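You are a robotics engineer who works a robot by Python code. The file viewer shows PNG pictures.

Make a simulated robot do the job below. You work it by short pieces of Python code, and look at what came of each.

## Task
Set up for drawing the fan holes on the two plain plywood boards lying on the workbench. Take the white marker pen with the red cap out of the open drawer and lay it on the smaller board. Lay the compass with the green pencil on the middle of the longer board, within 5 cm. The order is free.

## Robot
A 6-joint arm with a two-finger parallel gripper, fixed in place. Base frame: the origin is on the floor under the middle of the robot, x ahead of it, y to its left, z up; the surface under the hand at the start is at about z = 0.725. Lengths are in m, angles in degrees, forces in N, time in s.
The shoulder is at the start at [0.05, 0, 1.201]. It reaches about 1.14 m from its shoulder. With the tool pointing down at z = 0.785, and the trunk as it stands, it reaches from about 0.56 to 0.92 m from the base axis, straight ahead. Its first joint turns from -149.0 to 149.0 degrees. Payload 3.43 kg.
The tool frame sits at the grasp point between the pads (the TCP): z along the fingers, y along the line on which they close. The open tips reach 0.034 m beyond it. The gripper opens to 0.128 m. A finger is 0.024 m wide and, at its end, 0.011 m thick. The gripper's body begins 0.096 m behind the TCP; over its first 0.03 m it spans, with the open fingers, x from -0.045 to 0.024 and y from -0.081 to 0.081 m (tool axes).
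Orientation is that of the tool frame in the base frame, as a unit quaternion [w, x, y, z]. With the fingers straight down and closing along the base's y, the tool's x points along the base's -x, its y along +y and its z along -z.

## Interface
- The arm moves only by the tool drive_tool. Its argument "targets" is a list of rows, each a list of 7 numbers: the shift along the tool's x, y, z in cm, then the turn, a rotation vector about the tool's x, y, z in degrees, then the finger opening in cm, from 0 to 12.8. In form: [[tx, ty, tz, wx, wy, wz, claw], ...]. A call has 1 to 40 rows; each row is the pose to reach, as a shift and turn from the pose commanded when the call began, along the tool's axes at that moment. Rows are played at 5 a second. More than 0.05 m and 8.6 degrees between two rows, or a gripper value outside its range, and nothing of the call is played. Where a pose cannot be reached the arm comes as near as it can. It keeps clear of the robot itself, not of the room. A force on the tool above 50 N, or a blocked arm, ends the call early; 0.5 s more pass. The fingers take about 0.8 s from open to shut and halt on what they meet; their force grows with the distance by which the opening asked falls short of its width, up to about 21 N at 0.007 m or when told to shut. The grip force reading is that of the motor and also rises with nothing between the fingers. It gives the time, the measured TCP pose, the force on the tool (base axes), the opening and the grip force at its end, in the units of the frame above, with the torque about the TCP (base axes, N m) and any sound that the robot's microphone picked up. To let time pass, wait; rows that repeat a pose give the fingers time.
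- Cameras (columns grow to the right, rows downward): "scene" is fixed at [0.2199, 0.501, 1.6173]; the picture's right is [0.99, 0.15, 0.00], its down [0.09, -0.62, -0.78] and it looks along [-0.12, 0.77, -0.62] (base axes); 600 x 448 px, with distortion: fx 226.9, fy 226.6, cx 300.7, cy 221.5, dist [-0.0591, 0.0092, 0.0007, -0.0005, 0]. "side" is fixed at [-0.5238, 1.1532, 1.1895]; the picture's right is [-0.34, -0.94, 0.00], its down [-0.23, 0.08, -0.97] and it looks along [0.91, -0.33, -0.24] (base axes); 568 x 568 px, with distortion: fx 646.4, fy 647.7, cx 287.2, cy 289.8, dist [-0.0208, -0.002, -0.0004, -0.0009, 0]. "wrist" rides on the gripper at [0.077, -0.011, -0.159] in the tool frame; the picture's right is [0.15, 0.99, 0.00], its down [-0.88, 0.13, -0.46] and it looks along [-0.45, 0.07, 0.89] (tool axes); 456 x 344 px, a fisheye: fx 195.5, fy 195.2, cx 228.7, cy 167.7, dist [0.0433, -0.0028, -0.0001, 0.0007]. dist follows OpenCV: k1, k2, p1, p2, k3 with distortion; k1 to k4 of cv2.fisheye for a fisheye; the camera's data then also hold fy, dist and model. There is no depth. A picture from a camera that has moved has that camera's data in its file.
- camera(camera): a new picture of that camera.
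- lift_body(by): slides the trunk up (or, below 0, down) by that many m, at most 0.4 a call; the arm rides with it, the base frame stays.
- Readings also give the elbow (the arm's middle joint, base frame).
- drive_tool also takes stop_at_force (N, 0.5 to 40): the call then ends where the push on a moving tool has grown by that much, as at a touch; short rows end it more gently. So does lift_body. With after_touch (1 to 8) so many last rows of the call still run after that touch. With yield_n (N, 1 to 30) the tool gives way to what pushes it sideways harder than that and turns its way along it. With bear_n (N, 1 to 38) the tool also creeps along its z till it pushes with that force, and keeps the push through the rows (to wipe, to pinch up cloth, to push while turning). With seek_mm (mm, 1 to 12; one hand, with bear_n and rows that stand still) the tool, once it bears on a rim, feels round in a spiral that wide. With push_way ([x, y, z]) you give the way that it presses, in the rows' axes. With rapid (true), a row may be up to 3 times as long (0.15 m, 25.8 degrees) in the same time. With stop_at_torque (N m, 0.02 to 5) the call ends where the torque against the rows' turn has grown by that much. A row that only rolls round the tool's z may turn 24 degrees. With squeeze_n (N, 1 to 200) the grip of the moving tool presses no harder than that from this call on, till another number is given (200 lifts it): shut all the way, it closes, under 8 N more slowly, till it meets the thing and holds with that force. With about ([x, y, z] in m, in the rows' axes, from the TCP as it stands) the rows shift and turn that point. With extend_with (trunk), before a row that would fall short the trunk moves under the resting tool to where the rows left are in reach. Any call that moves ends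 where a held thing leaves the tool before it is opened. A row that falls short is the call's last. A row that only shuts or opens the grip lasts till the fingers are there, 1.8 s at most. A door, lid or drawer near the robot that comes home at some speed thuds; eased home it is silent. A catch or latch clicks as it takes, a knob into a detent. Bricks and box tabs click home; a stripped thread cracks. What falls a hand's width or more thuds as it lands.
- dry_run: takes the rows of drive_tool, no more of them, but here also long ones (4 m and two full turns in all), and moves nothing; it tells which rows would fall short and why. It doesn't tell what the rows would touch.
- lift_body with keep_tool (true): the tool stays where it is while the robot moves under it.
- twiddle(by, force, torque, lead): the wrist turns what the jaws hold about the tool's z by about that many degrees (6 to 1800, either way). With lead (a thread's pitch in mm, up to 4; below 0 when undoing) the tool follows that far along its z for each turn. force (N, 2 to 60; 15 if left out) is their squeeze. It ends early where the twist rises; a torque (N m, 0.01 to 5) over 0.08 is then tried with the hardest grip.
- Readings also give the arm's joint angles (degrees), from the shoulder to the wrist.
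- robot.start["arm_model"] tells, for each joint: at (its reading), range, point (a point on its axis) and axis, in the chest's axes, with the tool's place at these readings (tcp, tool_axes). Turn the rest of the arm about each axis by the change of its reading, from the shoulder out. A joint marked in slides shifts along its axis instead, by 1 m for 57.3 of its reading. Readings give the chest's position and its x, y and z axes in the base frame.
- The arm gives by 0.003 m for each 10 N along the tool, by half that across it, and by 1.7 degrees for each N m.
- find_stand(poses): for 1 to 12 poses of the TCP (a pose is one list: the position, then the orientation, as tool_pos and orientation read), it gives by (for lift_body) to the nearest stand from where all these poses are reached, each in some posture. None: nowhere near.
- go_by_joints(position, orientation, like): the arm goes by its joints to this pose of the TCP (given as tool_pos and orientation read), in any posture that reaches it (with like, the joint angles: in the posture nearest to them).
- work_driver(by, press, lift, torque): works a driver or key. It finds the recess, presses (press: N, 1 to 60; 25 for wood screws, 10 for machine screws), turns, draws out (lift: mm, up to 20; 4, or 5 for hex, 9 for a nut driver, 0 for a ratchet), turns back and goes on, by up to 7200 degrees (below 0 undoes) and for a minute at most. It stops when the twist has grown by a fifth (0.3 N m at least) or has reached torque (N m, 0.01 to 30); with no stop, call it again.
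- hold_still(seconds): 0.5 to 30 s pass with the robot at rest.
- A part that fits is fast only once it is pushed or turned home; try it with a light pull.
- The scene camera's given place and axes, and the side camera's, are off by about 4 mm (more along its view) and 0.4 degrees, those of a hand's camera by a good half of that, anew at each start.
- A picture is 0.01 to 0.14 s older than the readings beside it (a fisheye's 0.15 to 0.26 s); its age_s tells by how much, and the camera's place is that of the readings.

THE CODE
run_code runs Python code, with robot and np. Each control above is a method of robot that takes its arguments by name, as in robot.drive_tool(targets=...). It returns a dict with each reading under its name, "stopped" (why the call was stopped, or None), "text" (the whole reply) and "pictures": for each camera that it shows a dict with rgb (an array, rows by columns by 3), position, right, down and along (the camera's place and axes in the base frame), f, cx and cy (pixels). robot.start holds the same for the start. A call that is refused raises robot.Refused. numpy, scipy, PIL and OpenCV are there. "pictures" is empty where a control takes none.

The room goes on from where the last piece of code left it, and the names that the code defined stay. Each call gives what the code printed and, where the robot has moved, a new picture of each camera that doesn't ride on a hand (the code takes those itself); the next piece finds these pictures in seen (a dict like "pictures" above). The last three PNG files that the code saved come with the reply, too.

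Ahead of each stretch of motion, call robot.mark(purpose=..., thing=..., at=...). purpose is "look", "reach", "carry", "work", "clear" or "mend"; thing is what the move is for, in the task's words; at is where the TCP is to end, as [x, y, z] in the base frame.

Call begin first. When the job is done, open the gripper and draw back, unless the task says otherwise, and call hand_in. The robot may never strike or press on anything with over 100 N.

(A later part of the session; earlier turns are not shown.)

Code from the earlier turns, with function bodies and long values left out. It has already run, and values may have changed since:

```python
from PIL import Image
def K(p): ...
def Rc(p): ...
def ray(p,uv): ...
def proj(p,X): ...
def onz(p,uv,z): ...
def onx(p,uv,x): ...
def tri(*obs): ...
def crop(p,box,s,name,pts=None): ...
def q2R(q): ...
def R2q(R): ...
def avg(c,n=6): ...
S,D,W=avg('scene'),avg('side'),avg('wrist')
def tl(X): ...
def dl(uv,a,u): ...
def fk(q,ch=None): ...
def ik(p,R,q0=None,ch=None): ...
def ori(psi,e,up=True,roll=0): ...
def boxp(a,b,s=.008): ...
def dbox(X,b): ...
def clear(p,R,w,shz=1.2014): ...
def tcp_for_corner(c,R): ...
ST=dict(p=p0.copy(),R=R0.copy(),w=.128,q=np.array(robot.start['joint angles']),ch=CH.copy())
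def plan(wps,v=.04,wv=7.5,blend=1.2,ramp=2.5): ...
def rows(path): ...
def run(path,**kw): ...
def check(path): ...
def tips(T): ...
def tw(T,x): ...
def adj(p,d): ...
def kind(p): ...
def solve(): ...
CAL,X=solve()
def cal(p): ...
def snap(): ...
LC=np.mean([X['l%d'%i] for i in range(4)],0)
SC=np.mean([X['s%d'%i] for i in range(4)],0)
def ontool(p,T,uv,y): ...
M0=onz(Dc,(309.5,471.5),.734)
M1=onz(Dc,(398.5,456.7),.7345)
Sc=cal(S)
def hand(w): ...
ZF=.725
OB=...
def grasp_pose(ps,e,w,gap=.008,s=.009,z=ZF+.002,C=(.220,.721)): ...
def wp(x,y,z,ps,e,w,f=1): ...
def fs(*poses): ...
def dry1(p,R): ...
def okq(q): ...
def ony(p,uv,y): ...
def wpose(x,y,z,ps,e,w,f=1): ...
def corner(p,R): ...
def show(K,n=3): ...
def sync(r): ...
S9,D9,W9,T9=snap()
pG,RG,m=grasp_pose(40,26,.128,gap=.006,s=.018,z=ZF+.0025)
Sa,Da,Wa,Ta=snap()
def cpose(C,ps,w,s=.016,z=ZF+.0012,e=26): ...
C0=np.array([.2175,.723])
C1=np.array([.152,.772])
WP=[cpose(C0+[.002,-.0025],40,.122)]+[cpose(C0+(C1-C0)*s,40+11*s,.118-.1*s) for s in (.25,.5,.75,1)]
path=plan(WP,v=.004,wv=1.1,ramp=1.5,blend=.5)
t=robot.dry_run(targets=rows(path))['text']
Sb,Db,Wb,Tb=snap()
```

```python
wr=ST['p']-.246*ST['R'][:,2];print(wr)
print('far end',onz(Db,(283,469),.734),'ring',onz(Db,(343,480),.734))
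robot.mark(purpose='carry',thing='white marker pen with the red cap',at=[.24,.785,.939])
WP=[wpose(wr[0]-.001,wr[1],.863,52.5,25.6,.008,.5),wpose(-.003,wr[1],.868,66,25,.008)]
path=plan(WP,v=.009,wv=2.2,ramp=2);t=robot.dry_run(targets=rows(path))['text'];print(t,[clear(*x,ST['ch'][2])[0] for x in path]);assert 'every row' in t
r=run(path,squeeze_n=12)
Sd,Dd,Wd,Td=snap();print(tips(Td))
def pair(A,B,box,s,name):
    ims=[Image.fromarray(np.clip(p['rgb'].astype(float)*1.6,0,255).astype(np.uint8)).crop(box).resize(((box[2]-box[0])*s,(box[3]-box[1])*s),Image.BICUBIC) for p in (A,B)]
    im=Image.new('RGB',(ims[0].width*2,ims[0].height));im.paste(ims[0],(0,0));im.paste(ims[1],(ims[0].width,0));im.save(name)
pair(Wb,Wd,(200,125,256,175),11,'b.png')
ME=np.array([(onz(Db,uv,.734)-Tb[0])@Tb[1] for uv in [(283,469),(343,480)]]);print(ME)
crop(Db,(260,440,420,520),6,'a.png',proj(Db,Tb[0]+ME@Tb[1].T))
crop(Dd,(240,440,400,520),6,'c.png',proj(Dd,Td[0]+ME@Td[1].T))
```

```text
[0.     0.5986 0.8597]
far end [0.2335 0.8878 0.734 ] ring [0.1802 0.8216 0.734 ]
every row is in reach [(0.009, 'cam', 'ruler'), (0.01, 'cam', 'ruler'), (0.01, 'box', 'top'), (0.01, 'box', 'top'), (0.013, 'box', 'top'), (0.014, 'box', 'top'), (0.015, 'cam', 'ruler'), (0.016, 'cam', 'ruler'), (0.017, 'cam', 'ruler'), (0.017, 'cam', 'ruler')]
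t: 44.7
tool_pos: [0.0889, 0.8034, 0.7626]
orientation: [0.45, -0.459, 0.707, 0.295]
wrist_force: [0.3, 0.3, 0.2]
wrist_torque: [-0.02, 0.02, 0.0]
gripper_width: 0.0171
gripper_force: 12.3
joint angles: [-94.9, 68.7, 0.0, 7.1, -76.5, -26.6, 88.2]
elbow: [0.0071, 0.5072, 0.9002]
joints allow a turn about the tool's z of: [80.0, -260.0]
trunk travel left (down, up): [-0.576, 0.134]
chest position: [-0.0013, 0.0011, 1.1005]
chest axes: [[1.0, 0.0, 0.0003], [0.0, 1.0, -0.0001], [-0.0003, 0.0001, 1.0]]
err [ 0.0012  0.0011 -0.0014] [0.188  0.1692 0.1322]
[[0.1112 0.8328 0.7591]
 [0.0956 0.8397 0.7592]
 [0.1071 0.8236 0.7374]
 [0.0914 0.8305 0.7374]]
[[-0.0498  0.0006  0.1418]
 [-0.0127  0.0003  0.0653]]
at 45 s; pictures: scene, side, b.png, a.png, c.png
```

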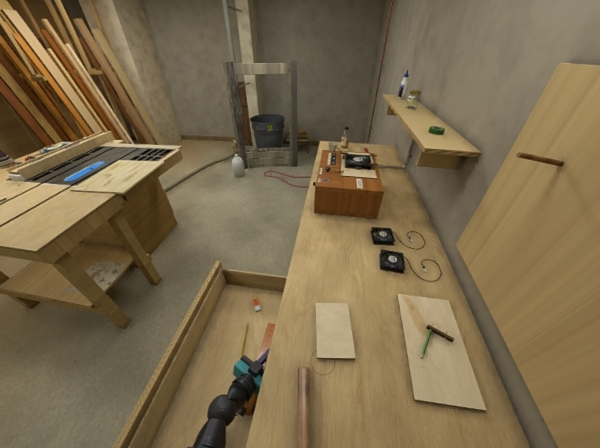

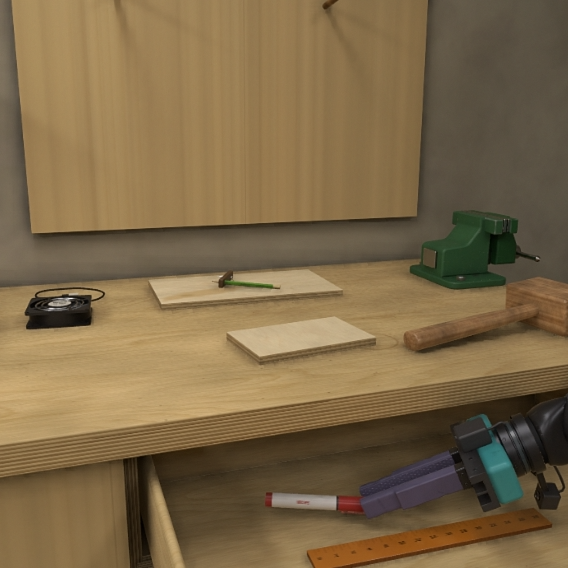

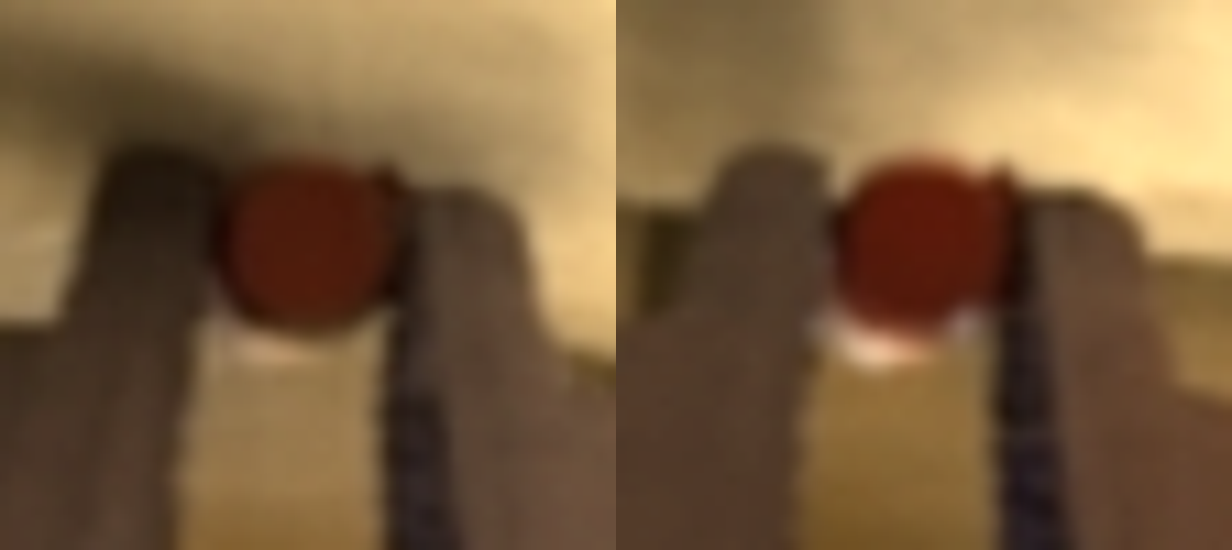

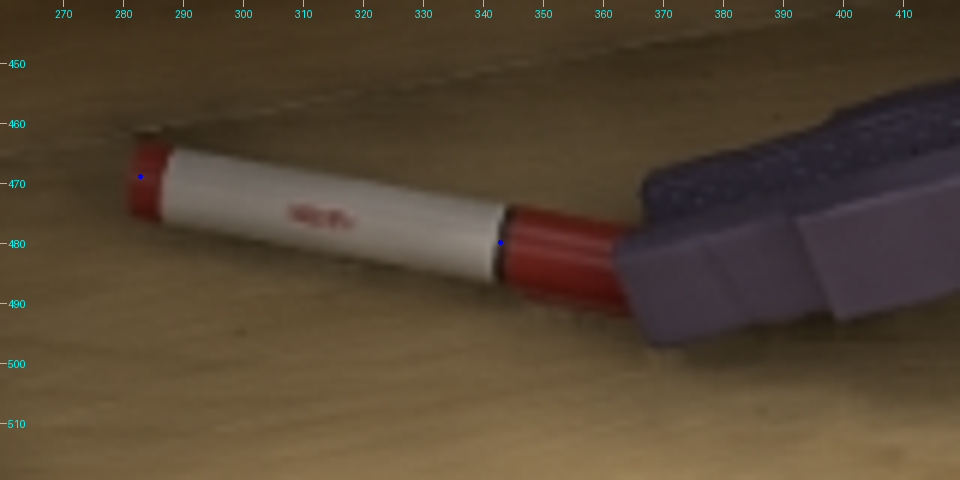

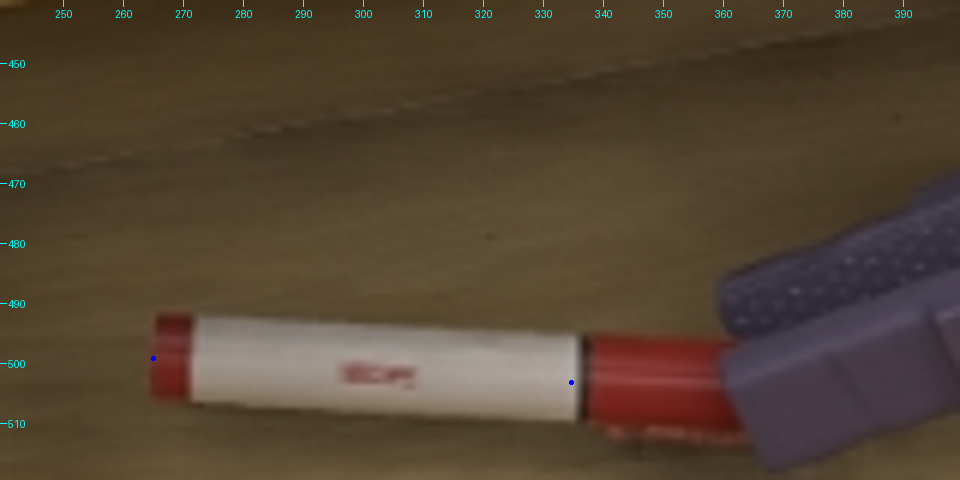

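```python
print('handle',onz(Sc,(298,446),.922),onz(Sc,(310,446),.922),onz(Sc,(297.7,372),.915),onz(Sc,(309.5,372),.915))
OB['mallet']=([.183,.64,.9],[.23,.73,.937]);OB['mallet2']=([.197,.47,.9],[.26,.64,.945])
SCt=np.array([SC[0],SC[1],.912])
ax=(ME[0]-ME[1])/np.linalg.norm(ME[0]-ME[1]);mc=ME[0]-ax*.0675
Rm=ori(65,25.8,False);pm=SCt+[0,0,.009]-Rm@mc;wm=pm-.246*Rm[:,2];print(pm,corner(pm,Rm),wm)
WP=[wpose(-.007,.6,.876,76,25,.008,.5),wpose(-.008,.6,.90,85,26,.008,.4),wpose(-.008,.6,1.06,85,26,.008),wpose(.012,.6,1.09,83,26,.008),
    wpose(wm[0]-.015,wm[1],1.085,67,25.8,.008),(pm+[0,0,.01],Rm,.008,.5)]
path=plan(WP,v=.024,wv=5);check(path);t=robot.dry_run(targets=rows(path))['text'];assert 'every row' in t
mp=np.array([ME[0]-ax*s for s in np.linspace(0,.135,10)])
mcl=[round(min(dbox(p+mp@R.T,b) for o,b in OB.items() if o!='marker')-.009,3) for p,R,w in path];print(mcl)
assert min(mcl)>.005 and min(clear(*x,ST['ch'][2])[0][0] for x in path)>=.005
robot.mark(purpose='carry',thing='white marker pen with the red cap',at=pm.tolist())
r=run(path)
Se,De,We,Te=snap();print(tips(Te))
pair(Wd,We,(200,125,256,175),11,'b.png')
crop(De,(210,270,430,380),5,'c.png',proj(De,Te[0]+ME@Te[1].T))
```

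```text
handle [0.2101 0.5557 0.922 ] [0.2366 0.5597 0.922 ] [0.1849 0.7066 0.915 ] [0.2167 0.7115 0.915 ]
[0.2409 0.7746 0.9379] [0.2517 0.7976 0.9123] [0.1473 0.5739 1.045 ]
[0.086 0.803 0.764] 0.008 [-95.   68.8   0.    7.1 -76.2 -26.4  87.5] [(0.017, 'cam', 'ruler'), (0.018, 'body', 'top')]
[0.08  0.805 0.766] 0.008 [-95.   68.9   0.    7.  -75.8 -25.2  86.6] [(0.016, 'body', 'top'), (0.017, 'f', 'ruler')]
[0.07  0.808 0.767] 0.008 [-95.1  69.1  -0.    7.  -75.1 -23.3  85. ] [(0.012, 'f', 'ruler'), (0.015, 'body', 'top')]
[0.061 0.812 0.769] 0.008 [-95.2  69.3  -0.    7.  -74.1 -21.2  83. ] [(0.013, 'body', 'top'), (0.014, 'f', 'ruler')]
[0.051 0.815 0.772] 0.008 [-95.3  69.5  -0.    7.  -72.7 -19.2  80.6] [(0.011, 'body', 'top'), (0.016, 'f', 'ruler')]
[0.042 0.817 0.775] 0.008 [-95.3  69.8   0.    6.9 -70.2 -17.5  77.3] [(0.01, 'body', 'top'), (0.019, 'f', 'ruler')]
[0.035 0.818 0.779] 0.008 [-95.4  70.2   0.    6.8 -66.7 -16.   72.9] [(0.011, 'body', 'top'), (0.023, 'f', 'ruler')]
[0.027 0.819 0.783] 0.008 [-95.4  70.6   0.    6.7 -62.3 -14.6  67.8] [(0.012, 'body', 'top'), (0.027, 'f', 'ruler')]
[0.019 0.819 0.788] 0.008 [-95.4  71.1  -0.    6.6 -56.9 -13.4  61.6] [(0.015, 'body', 'top'), (0.032, 'f', 'ruler')]
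[0.013 0.82  0.796] 0.008 [-95.4  71.9  -0.    6.5 -50.3 -12.8  54.4] [(0.016, 'body', 'top'), (0.04, 'arm', 'top')]
[0.011 0.82  0.815] 0.008 [-95.4  73.5  -0.    6.1 -43.9 -13.6  47.6] [(0.016, 'body', 'top'), (0.043, 'cam', 'tape')]
[0.011 0.82  0.838] 0.008 [-95.4  75.6   0.    5.8 -38.5 -15.1  42.1] [(0.017, 'body', 'top'), (0.05, 'cam', 'tape')]
[0.011 0.82  0.861] 0.008 [-95.4  77.7  -0.    5.5 -34.2 -16.8  37.6] [(0.018, 'body', 'top'), (0.054, 'f', 'top')]
[0.011 0.82  0.885] 0.008 [-95.4  79.8   0.    5.2 -30.6 -18.7  33.9] [(0.019, 'body', 'top'), (0.054, 'f', 'top')]
[0.011 0.82  0.908] 0.008 [-95.4  82.    0.    5.  -27.6 -20.5  30.7] [(0.034, 'body', 'top'), (0.055, 'f', 'top')]
[0.012 0.82  0.931] 0.008 [-95.4  84.2  -0.    4.9 -25.2 -22.5  28.1] [(0.055, 'body', 'top'), (0.059, 'f', 'top')]
[0.016 0.82  0.953] 0.008 [-95.1  86.2  -0.    4.7 -23.3 -24.4  26. ] [(0.06, 'f', 'top'), (0.074, 'body', 'top')]
[0.029 0.82  0.97 ] 0.008 [-94.2  87.8  -0.    4.6 -22.1 -25.9  24.7] [(0.06, 'f', 'top'), (0.08, 'cam', 'top')]
[0.047 0.817 0.98 ] 0.008 [-93.   88.8  -0.    4.5 -21.9 -26.9  24.5] [(0.058, 'f', 'top'), (0.08, 'cam', 'top')]
[0.069 0.812 0.981] 0.008 [-91.6  88.9   0.    4.2 -22.8 -27.1  25.5] [(0.056, 'f', 'top'), (0.075, 'cam', 'top')]
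[0.092 0.807 0.981] 0.008 [-90.2  88.8  -0.    4.  -23.9 -27.3  26.7] [(0.055, 'f', 'top'), (0.071, 'cam', 'top')]
[0.115 0.802 0.98 ] 0.008 [-88.7  88.7   0.    3.8 -24.9 -27.4  27.9] [(0.055, 'f', 'top'), (0.068, 'cam', 'top')]
[0.138 0.796 0.98 ] 0.008 [-87.2  88.7  -0.    3.6 -25.9 -27.6  29. ] [(0.054, 'f', 'top'), (0.063, 'body', 'mallet')]
[0.161 0.791 0.979] 0.008 [-85.6  88.6  -0.    3.5 -26.9 -27.7  30.1] [(0.05, 'f', 'sb'), (0.052, 'f', 'mallet')]
[0.184 0.786 0.979] 0.008 [-84.1  88.5   0.    3.4 -27.8 -27.9  31.1] [(0.042, 'f', 'sb'), (0.048, 'f', 'mallet')]
[0.206 0.781 0.978] 0.008 [-82.6  88.4   0.    3.4 -28.6 -27.9  32.1] [(0.041, 'cam', 'mallet2'), (0.041, 'f', 'sb')]
[0.221 0.778 0.973] 0.008 [-81.6  88.   -0.    3.4 -29.6 -27.7  33.3] [(0.029, 'cam', 'mallet2'), (0.036, 'f', 'sb')]
[0.229 0.776 0.964] 0.008 [-81.1  87.1  -0.    3.5 -30.8 -27.   34.6] [(0.02, 'cam', 'mallet2'), (0.028, 'f', 'sb')]
[0.235 0.775 0.955] 0.008 [-80.6  86.2   0.    3.5 -31.9 -26.4  35.9] [(0.013, 'cam', 'mallet2'), (0.019, 'f', 'sb')]
[0.24  0.775 0.95 ] 0.008 [-80.3  85.7   0.    3.6 -32.7 -26.   36.7] [(0.01, 'cam', 'mallet2'), (0.013, 'f', 'sb')]
[0.241 0.775 0.948] 0.008 [-80.3  85.5   0.    3.6 -32.9 -25.8  37. ] [(0.009, 'cam', 'mallet2'), (0.011, 'f', 'sb')]
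every row is in reach
[np.float64(0.014), np.float64(0.015), np.float64(0.015), np.float64(0.013), np.float64(0.015), np.float64(0.018), np.float64(0.023), np.float64(0.027), np.float64(0.031), np.float64(0.04), np.float64(0.058), np.float64(0.068), np.float64(0.058), np.float64(0.054), np.float64(0.054), np.float64(0.055), np.float64(0.059), np.float64(0.059), np.float64(0.057), np.float64(0.055), np.float64(0.055), np.float64(0.054), np.float64(0.051), np.float64(0.042), np.float64(0.042), np.float64(0.041), np.float64(0.036), np.float64(0.027), np.float64(0.018), np.float64(0.013), np.float64(0.011)]
t: 51.3
tool_pos: [0.2408, 0.775, 0.9481]
orientation: [0.449, -0.456, 0.713, 0.286]
wrist_force: [-0.6, -0.3, 0.4]
wrist_torque: [-0.02, 0.05, -0.01]
gripper_width: 0.0171
gripper_force: 12.7
joint angles: [-80.4, 85.5, 0.0, 3.6, -33.0, -25.8, 37.0]
elbow: [0.1305, 0.4746, 1.0608]
joints allow a turn about the tool's z of: [130.0, -210.0]
trunk travel left (down, up): [-0.576, 0.134]
chest position: [-0.0012, 0.0011, 1.1005]
chest axes: [[1.0, 0.0, 0.0002], [0.0, 1.0, -0.0001], [-0.0002, 0.0001, 1.0]]
err [-0.0001  0.0004  0.0002] [ 0.0866 -0.1447  0.1426]
[[0.2636 0.8039 0.9442]
 [0.2481 0.8111 0.9442]
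 [0.2593 0.7945 0.9226]
 [0.2438 0.8017 0.9225]]
at 51 s; pictures: scene, side, b.png, c.png
```

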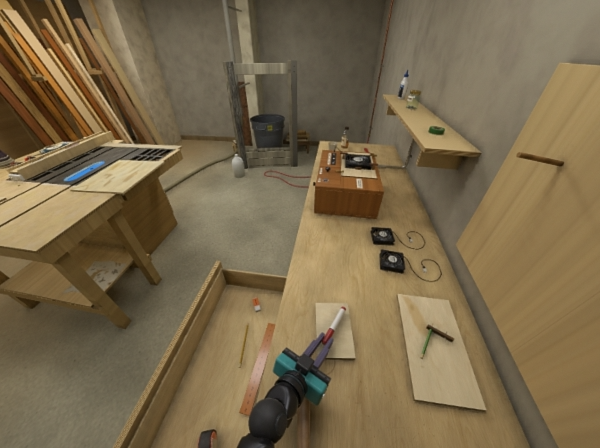

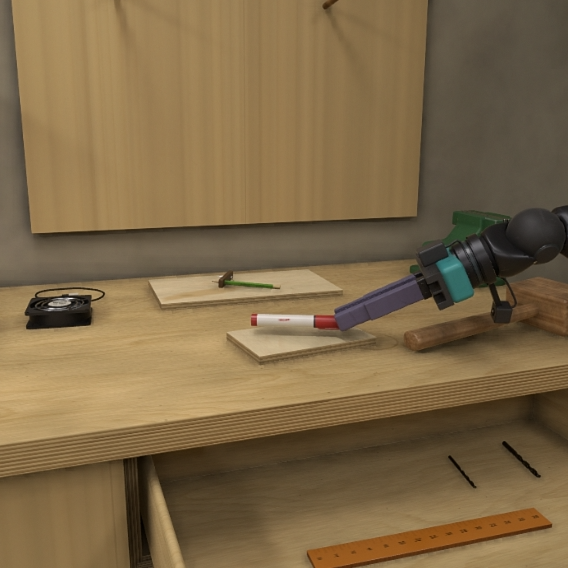

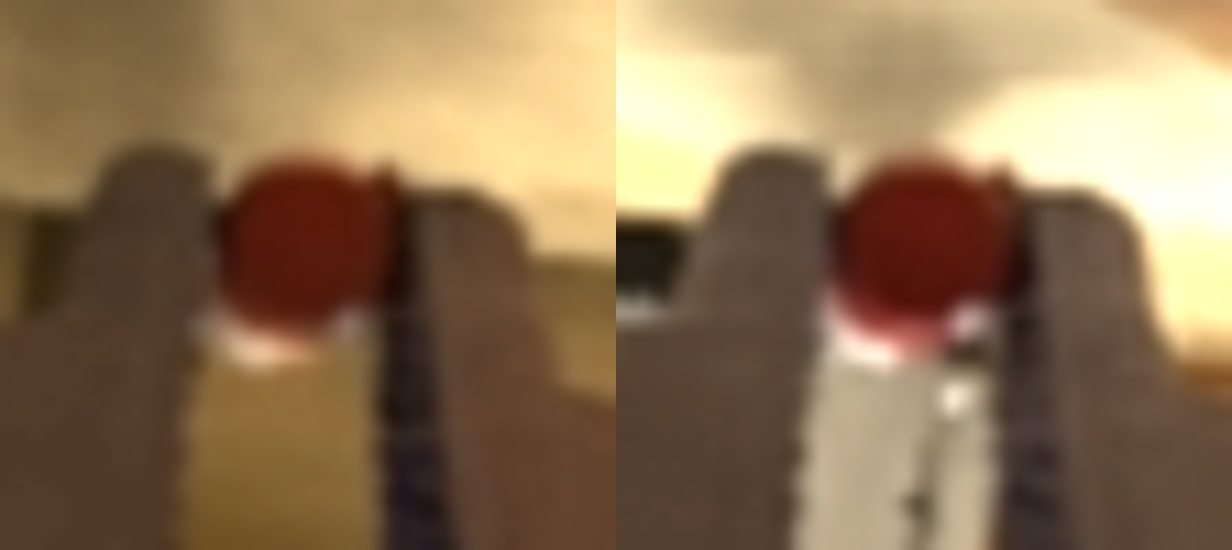

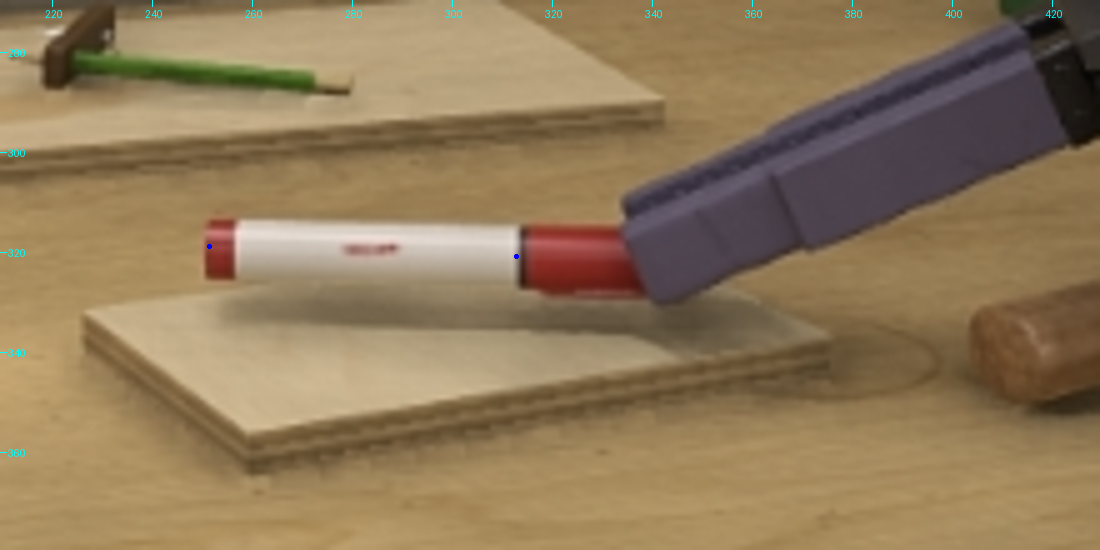

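```python
r=run(plan([(pm+[0,0,-.0003],Rm,.008)],v=.003,ramp=1.5),stop_at_force=2.5)
cz=corner(ST['mp'],ST['mR'])[2];print(cz);assert cz<.9145
pH=pm+np.array([-.03,-.025,.12])
robot.mark(purpose='clear',thing='white marker pen with the red cap',at=pH.tolist())
r=run([(ST['p'],ST['R'],.04)])
Sf,Df,Wf,Tf=snap()
crop(Wf,(170,100,290,190),7,'b.png')
crop(Df,(210,270,430,380),5,'c.png',proj(Df,Tf[0]+ME@Tf[1].T))
```

```text
t: 52.5
tool_pos: [0.2432, 0.7741, 0.9374]
orientation: [0.449, -0.456, 0.713, 0.286]
wrist_force: [0.4, -0.3, 1.2]
wrist_torque: [0.0, -0.03, -0.05]
gripper_width: 0.0171
gripper_force: 11.6
joint angles: [-80.3, 84.4, 0.0, 3.7, -34.2, -24.8, 38.3]
elbow: [0.1311, 0.4765, 1.0542]
joints allow a turn about the tool's z of: [130.0, -210.0]
trunk travel left (down, up): [-0.576, 0.134]
chest position: [-0.0012, 0.001, 1.1006]
chest axes: [[1.0, 0.0, 0.0002], [0.0, 1.0, 0.0], [-0.0002, 0.0, 1.0]]
err [ 0.0023 -0.0005 -0.0002] [ 0.0866 -0.1447  0.1426]
0.9118602451530556
t: 53.2
tool_pos: [0.2429, 0.7742, 0.9372]
orientation: [0.449, -0.457, 0.713, 0.287]
wrist_force: [0.2, 0.3, 0.2]
mean force: [0.32, 0.25, 0.22]
wrist_torque: [-0.03, 0.04, -0.01]
gripper_width: 0.0401
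gripper_force: 0.0
joint angles: [-80.3, 84.4, 0.0, 3.7, -34.3, -24.8, 38.4]
elbow: [0.1307, 0.477, 1.0539]
joints allow a turn about the tool's z of: [130.0, -210.0]
trunk travel left (down, up): [-0.576, 0.134]
chest position: [-0.0012, 0.0011, 1.1005]
chest axes: [[1.0, 0.0, 0.0002], [0.0, 1.0, -0.0001], [-0.0002, 0.0001, 1.0]]
err [ 0.002  -0.0004 -0.0004] [ 0.117  -0.1251  0.2756]
at 53 s; pictures: scene, side, b.png, c.png
```

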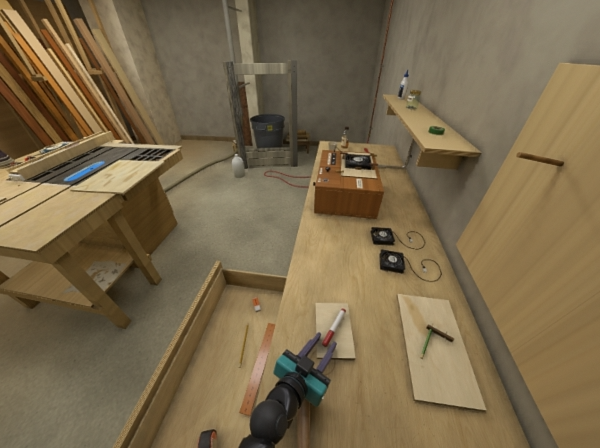

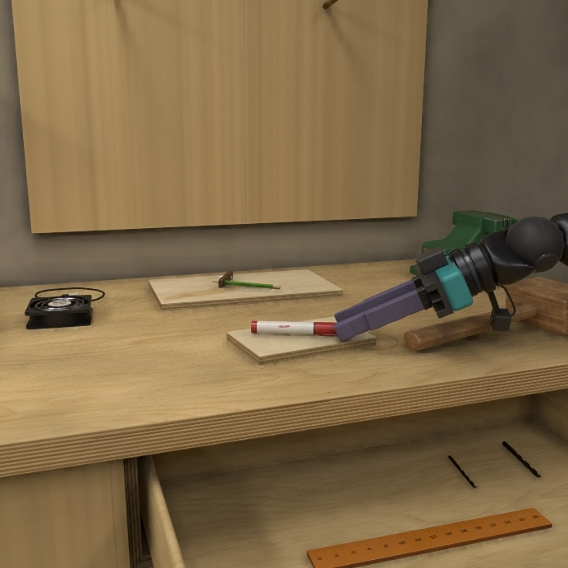

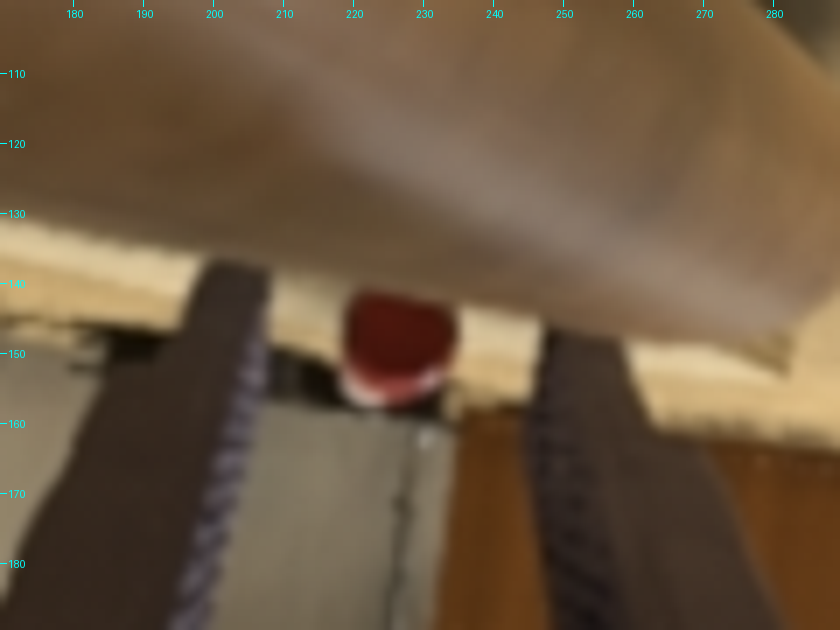

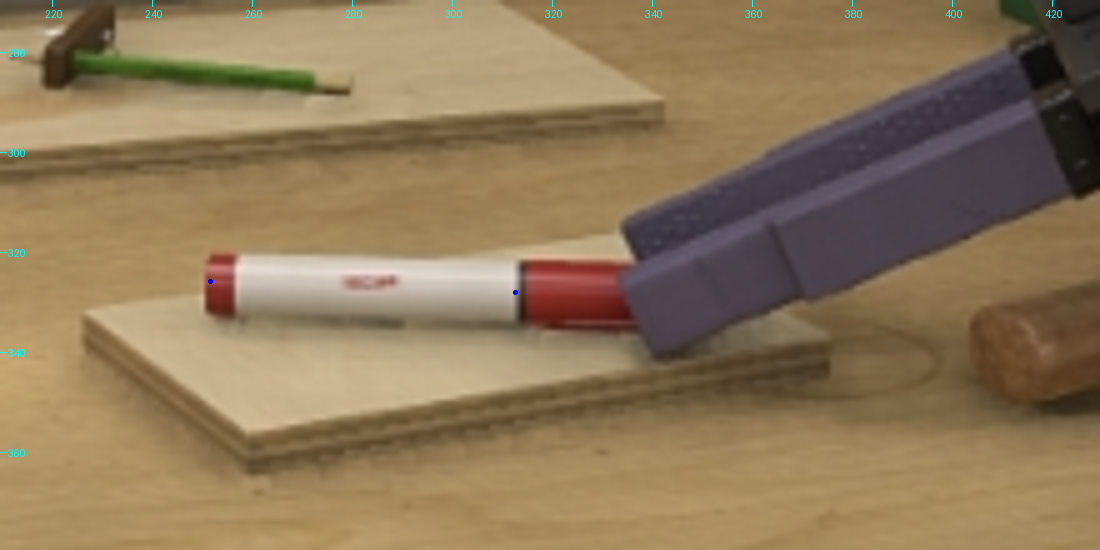

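```python
r=robot.hold_still(seconds=.6);sync(r)
Sg,Dg,Wg,Tg=snap()
pair(Wf,Wg,(200,125,256,175),11,'b.png')
crop(Dg,(210,270,430,380),5,'c.png',proj(Dg,Tf[0]+ME@Tf[1].T))
```

```text
at 54 s; pictures: scene, side, b.png, c.png
```

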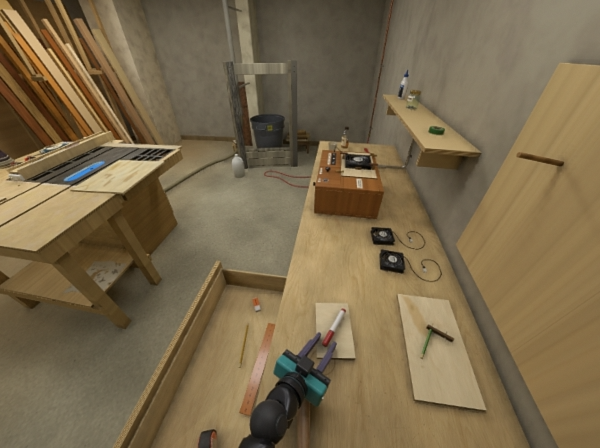

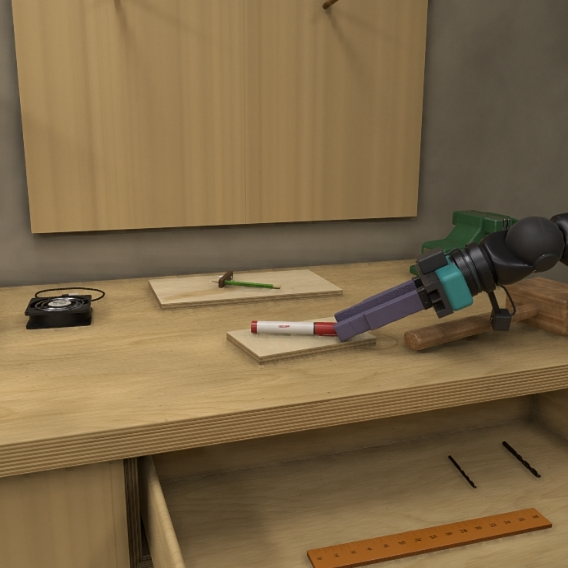

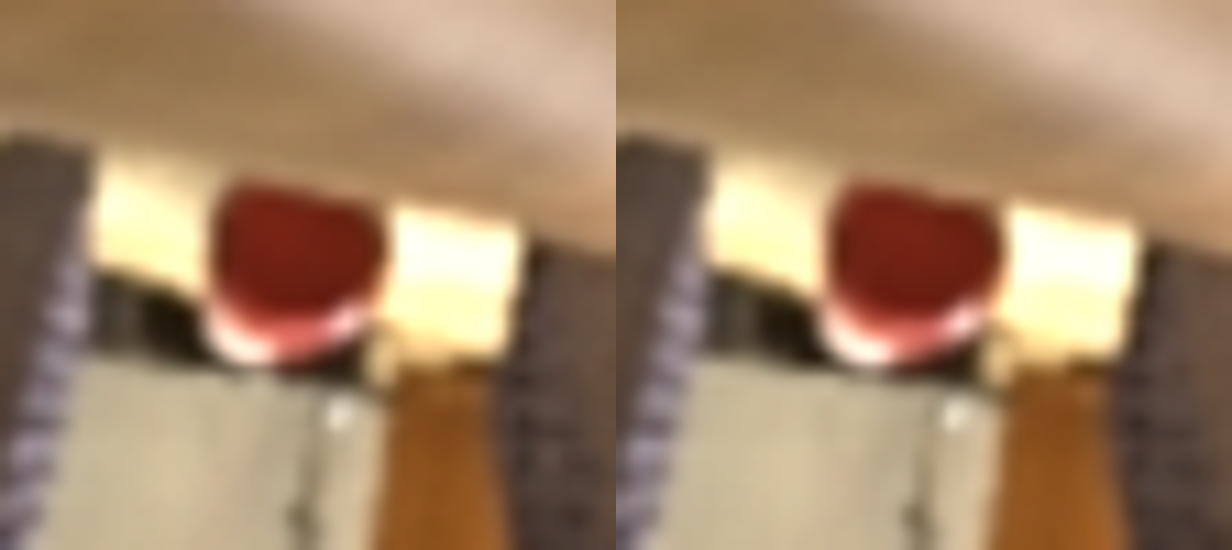

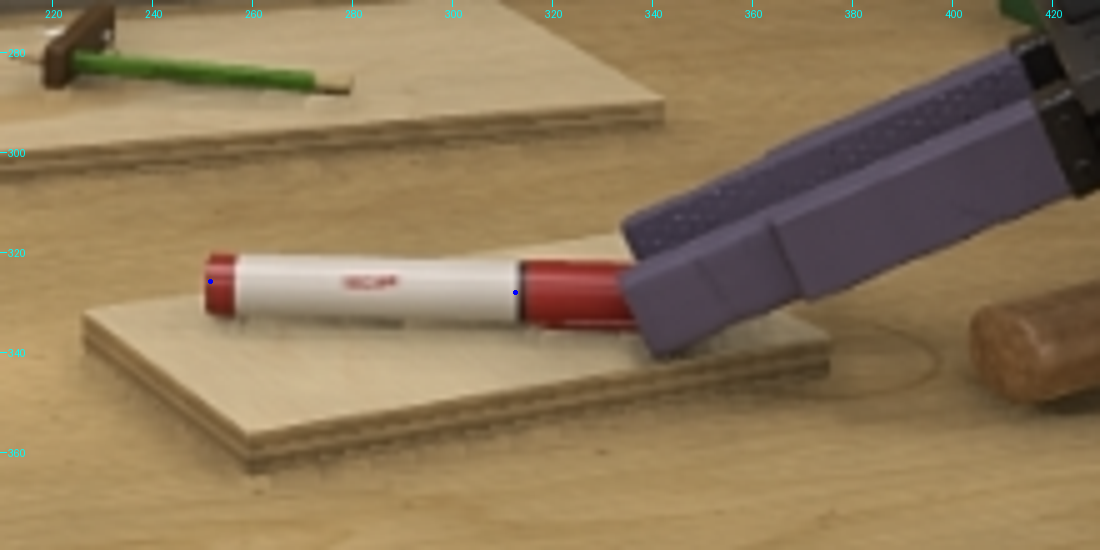

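```python
pH=pm+np.array([-.07,-.02,.13])
robot.mark(purpose='clear',thing='white marker pen with the red cap',at=pH.tolist())
path=plan([(ST['p']+[-.004,-.007,.04],Rm,.045,.6),(pH,Rm,.128)],v=.03);t=robot.dry_run(targets=rows(path))['text'];assert 'every row' in t
r=run(path)
Sh,Dh,Wh,Th=snap()
crop(Sh,(290,275,500,420),6,'a.png',proj(Sh,[LC,SC]+[X[k] for k in ('s0','s1','s2','s3','l0','l1','l2','l3')]))
pa_=onz(Sh,(430.5,328.5),.92);pe_=onz(Sh,(421,357.5),.916);b0=onz(Sh,(427,325.5),.925);b1=onz(Sh,(453,338.5),.925)
print('compass mid vs board mid',np.linalg.norm(((pa_+pe_+b0+b1)/4-LC)[:2]),'beam mid',np.linalg.norm(((b0+b1)/2-LC)[:2]))
df=lambda A,B:np.clip(np.abs(A['rgb'].astype(int)-B['rgb'])*4,0,255).astype(np.uint8)
im=Image.new('RGB',(1168,568));im.paste(Image.fromarray(df(S,Sh)),(0,0));im.paste(Image.fromarray(df(D,Dh)),(600,0));im.save('b.png')
```

```text
t: 56.1
tool_pos: [0.1706, 0.7566, 1.0647]
orientation: [0.448, -0.455, 0.714, 0.286]
wrist_force: [-0.4, -0.2, -0.3]
wrist_torque: [-0.03, 0.0, -0.01]
gripper_width: 0.1281
gripper_force: 0.0
joint angles: [-87.1, 97.3, 0.0, 2.3, -32.0, -39.4, 35.8]
elbow: [0.0708, 0.454, 1.1575]
joints allow a turn about the tool's z of: [130.0, -210.0]
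trunk travel left (down, up): [-0.576, 0.134]
chest position: [-0.0012, 0.0011, 1.1005]
chest axes: [[1.0, 0.0, 0.0002], [0.0, 1.0, -0.0001], [-0.0002, 0.0001, 1.0]]
err [-0.0003  0.002  -0.0032] [0.0531 0.0213 0.0412]
compass mid vs board mid 0.011173054523379359 beam mid 0.03290564638164951
at 56 s; pictures: scene, side, a.png, b.png
```

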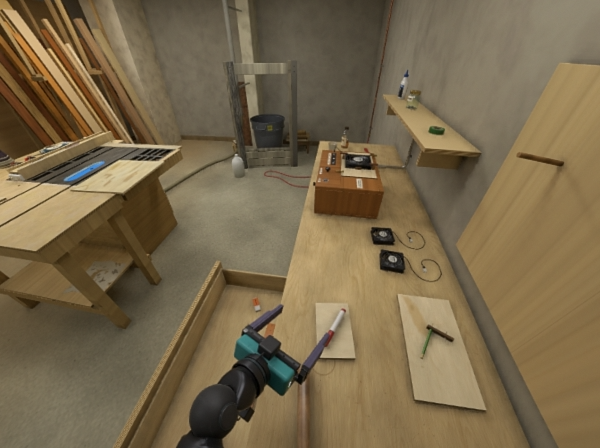

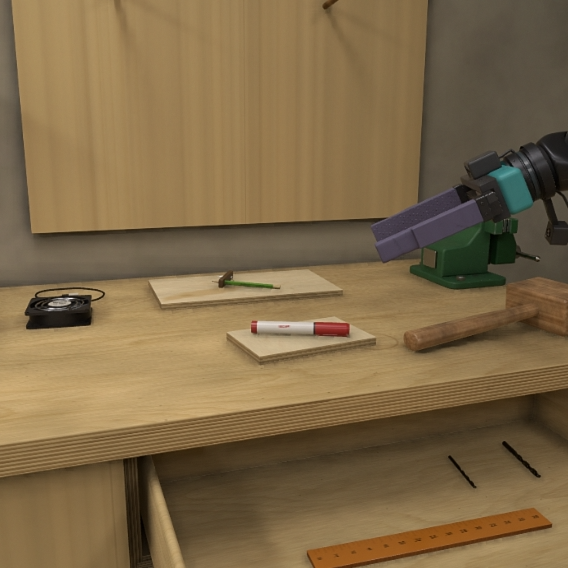

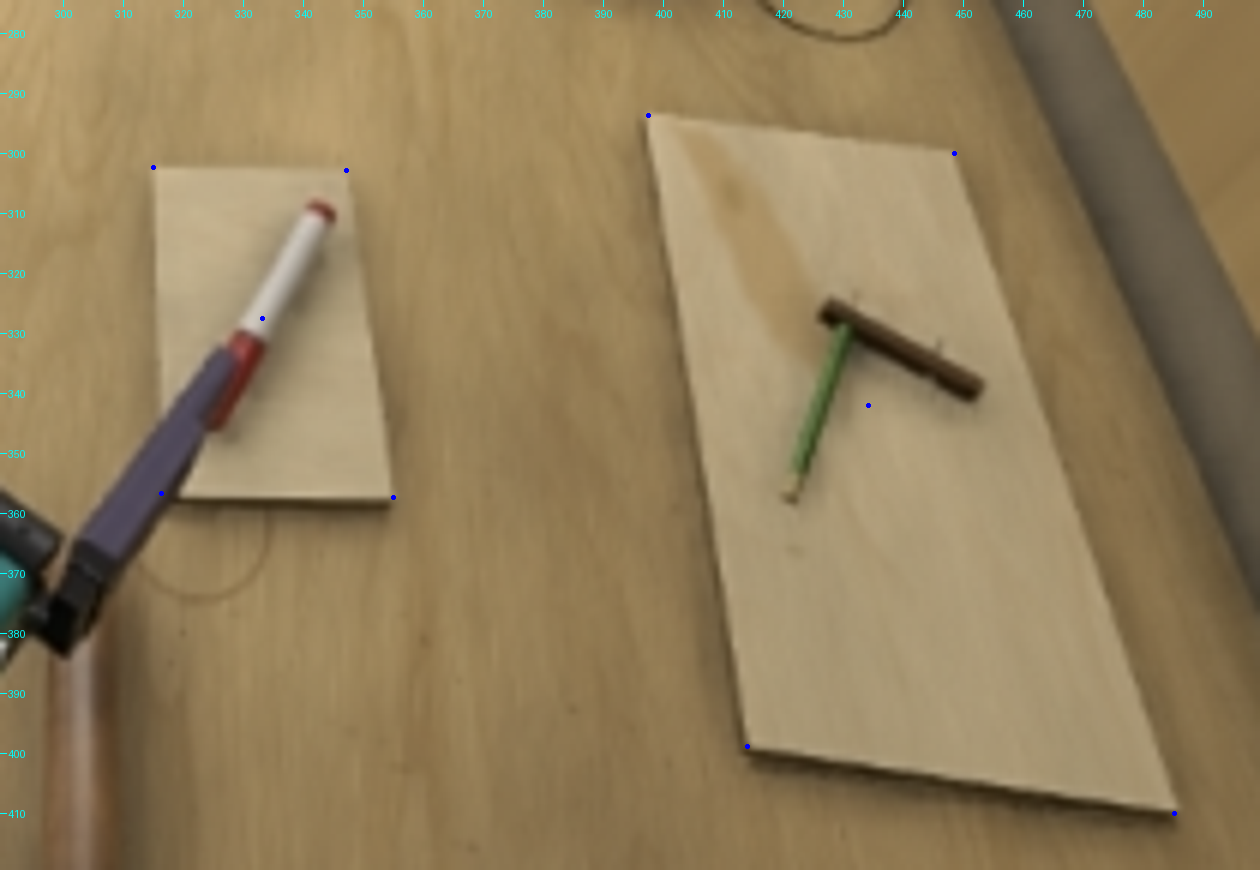

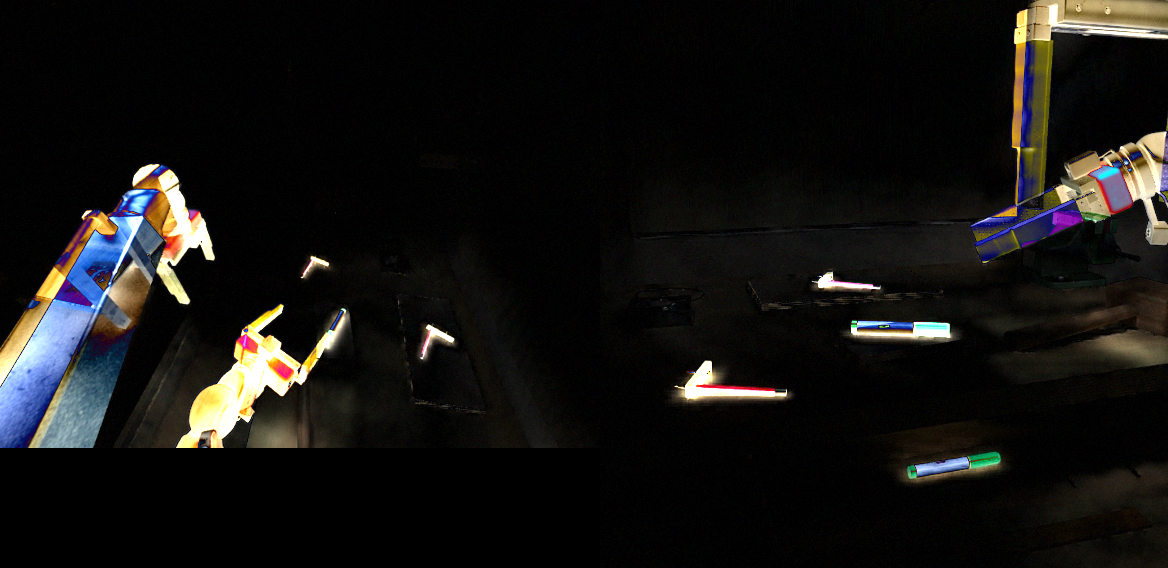

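Request:
hand_in()

```text
Handed in.
```

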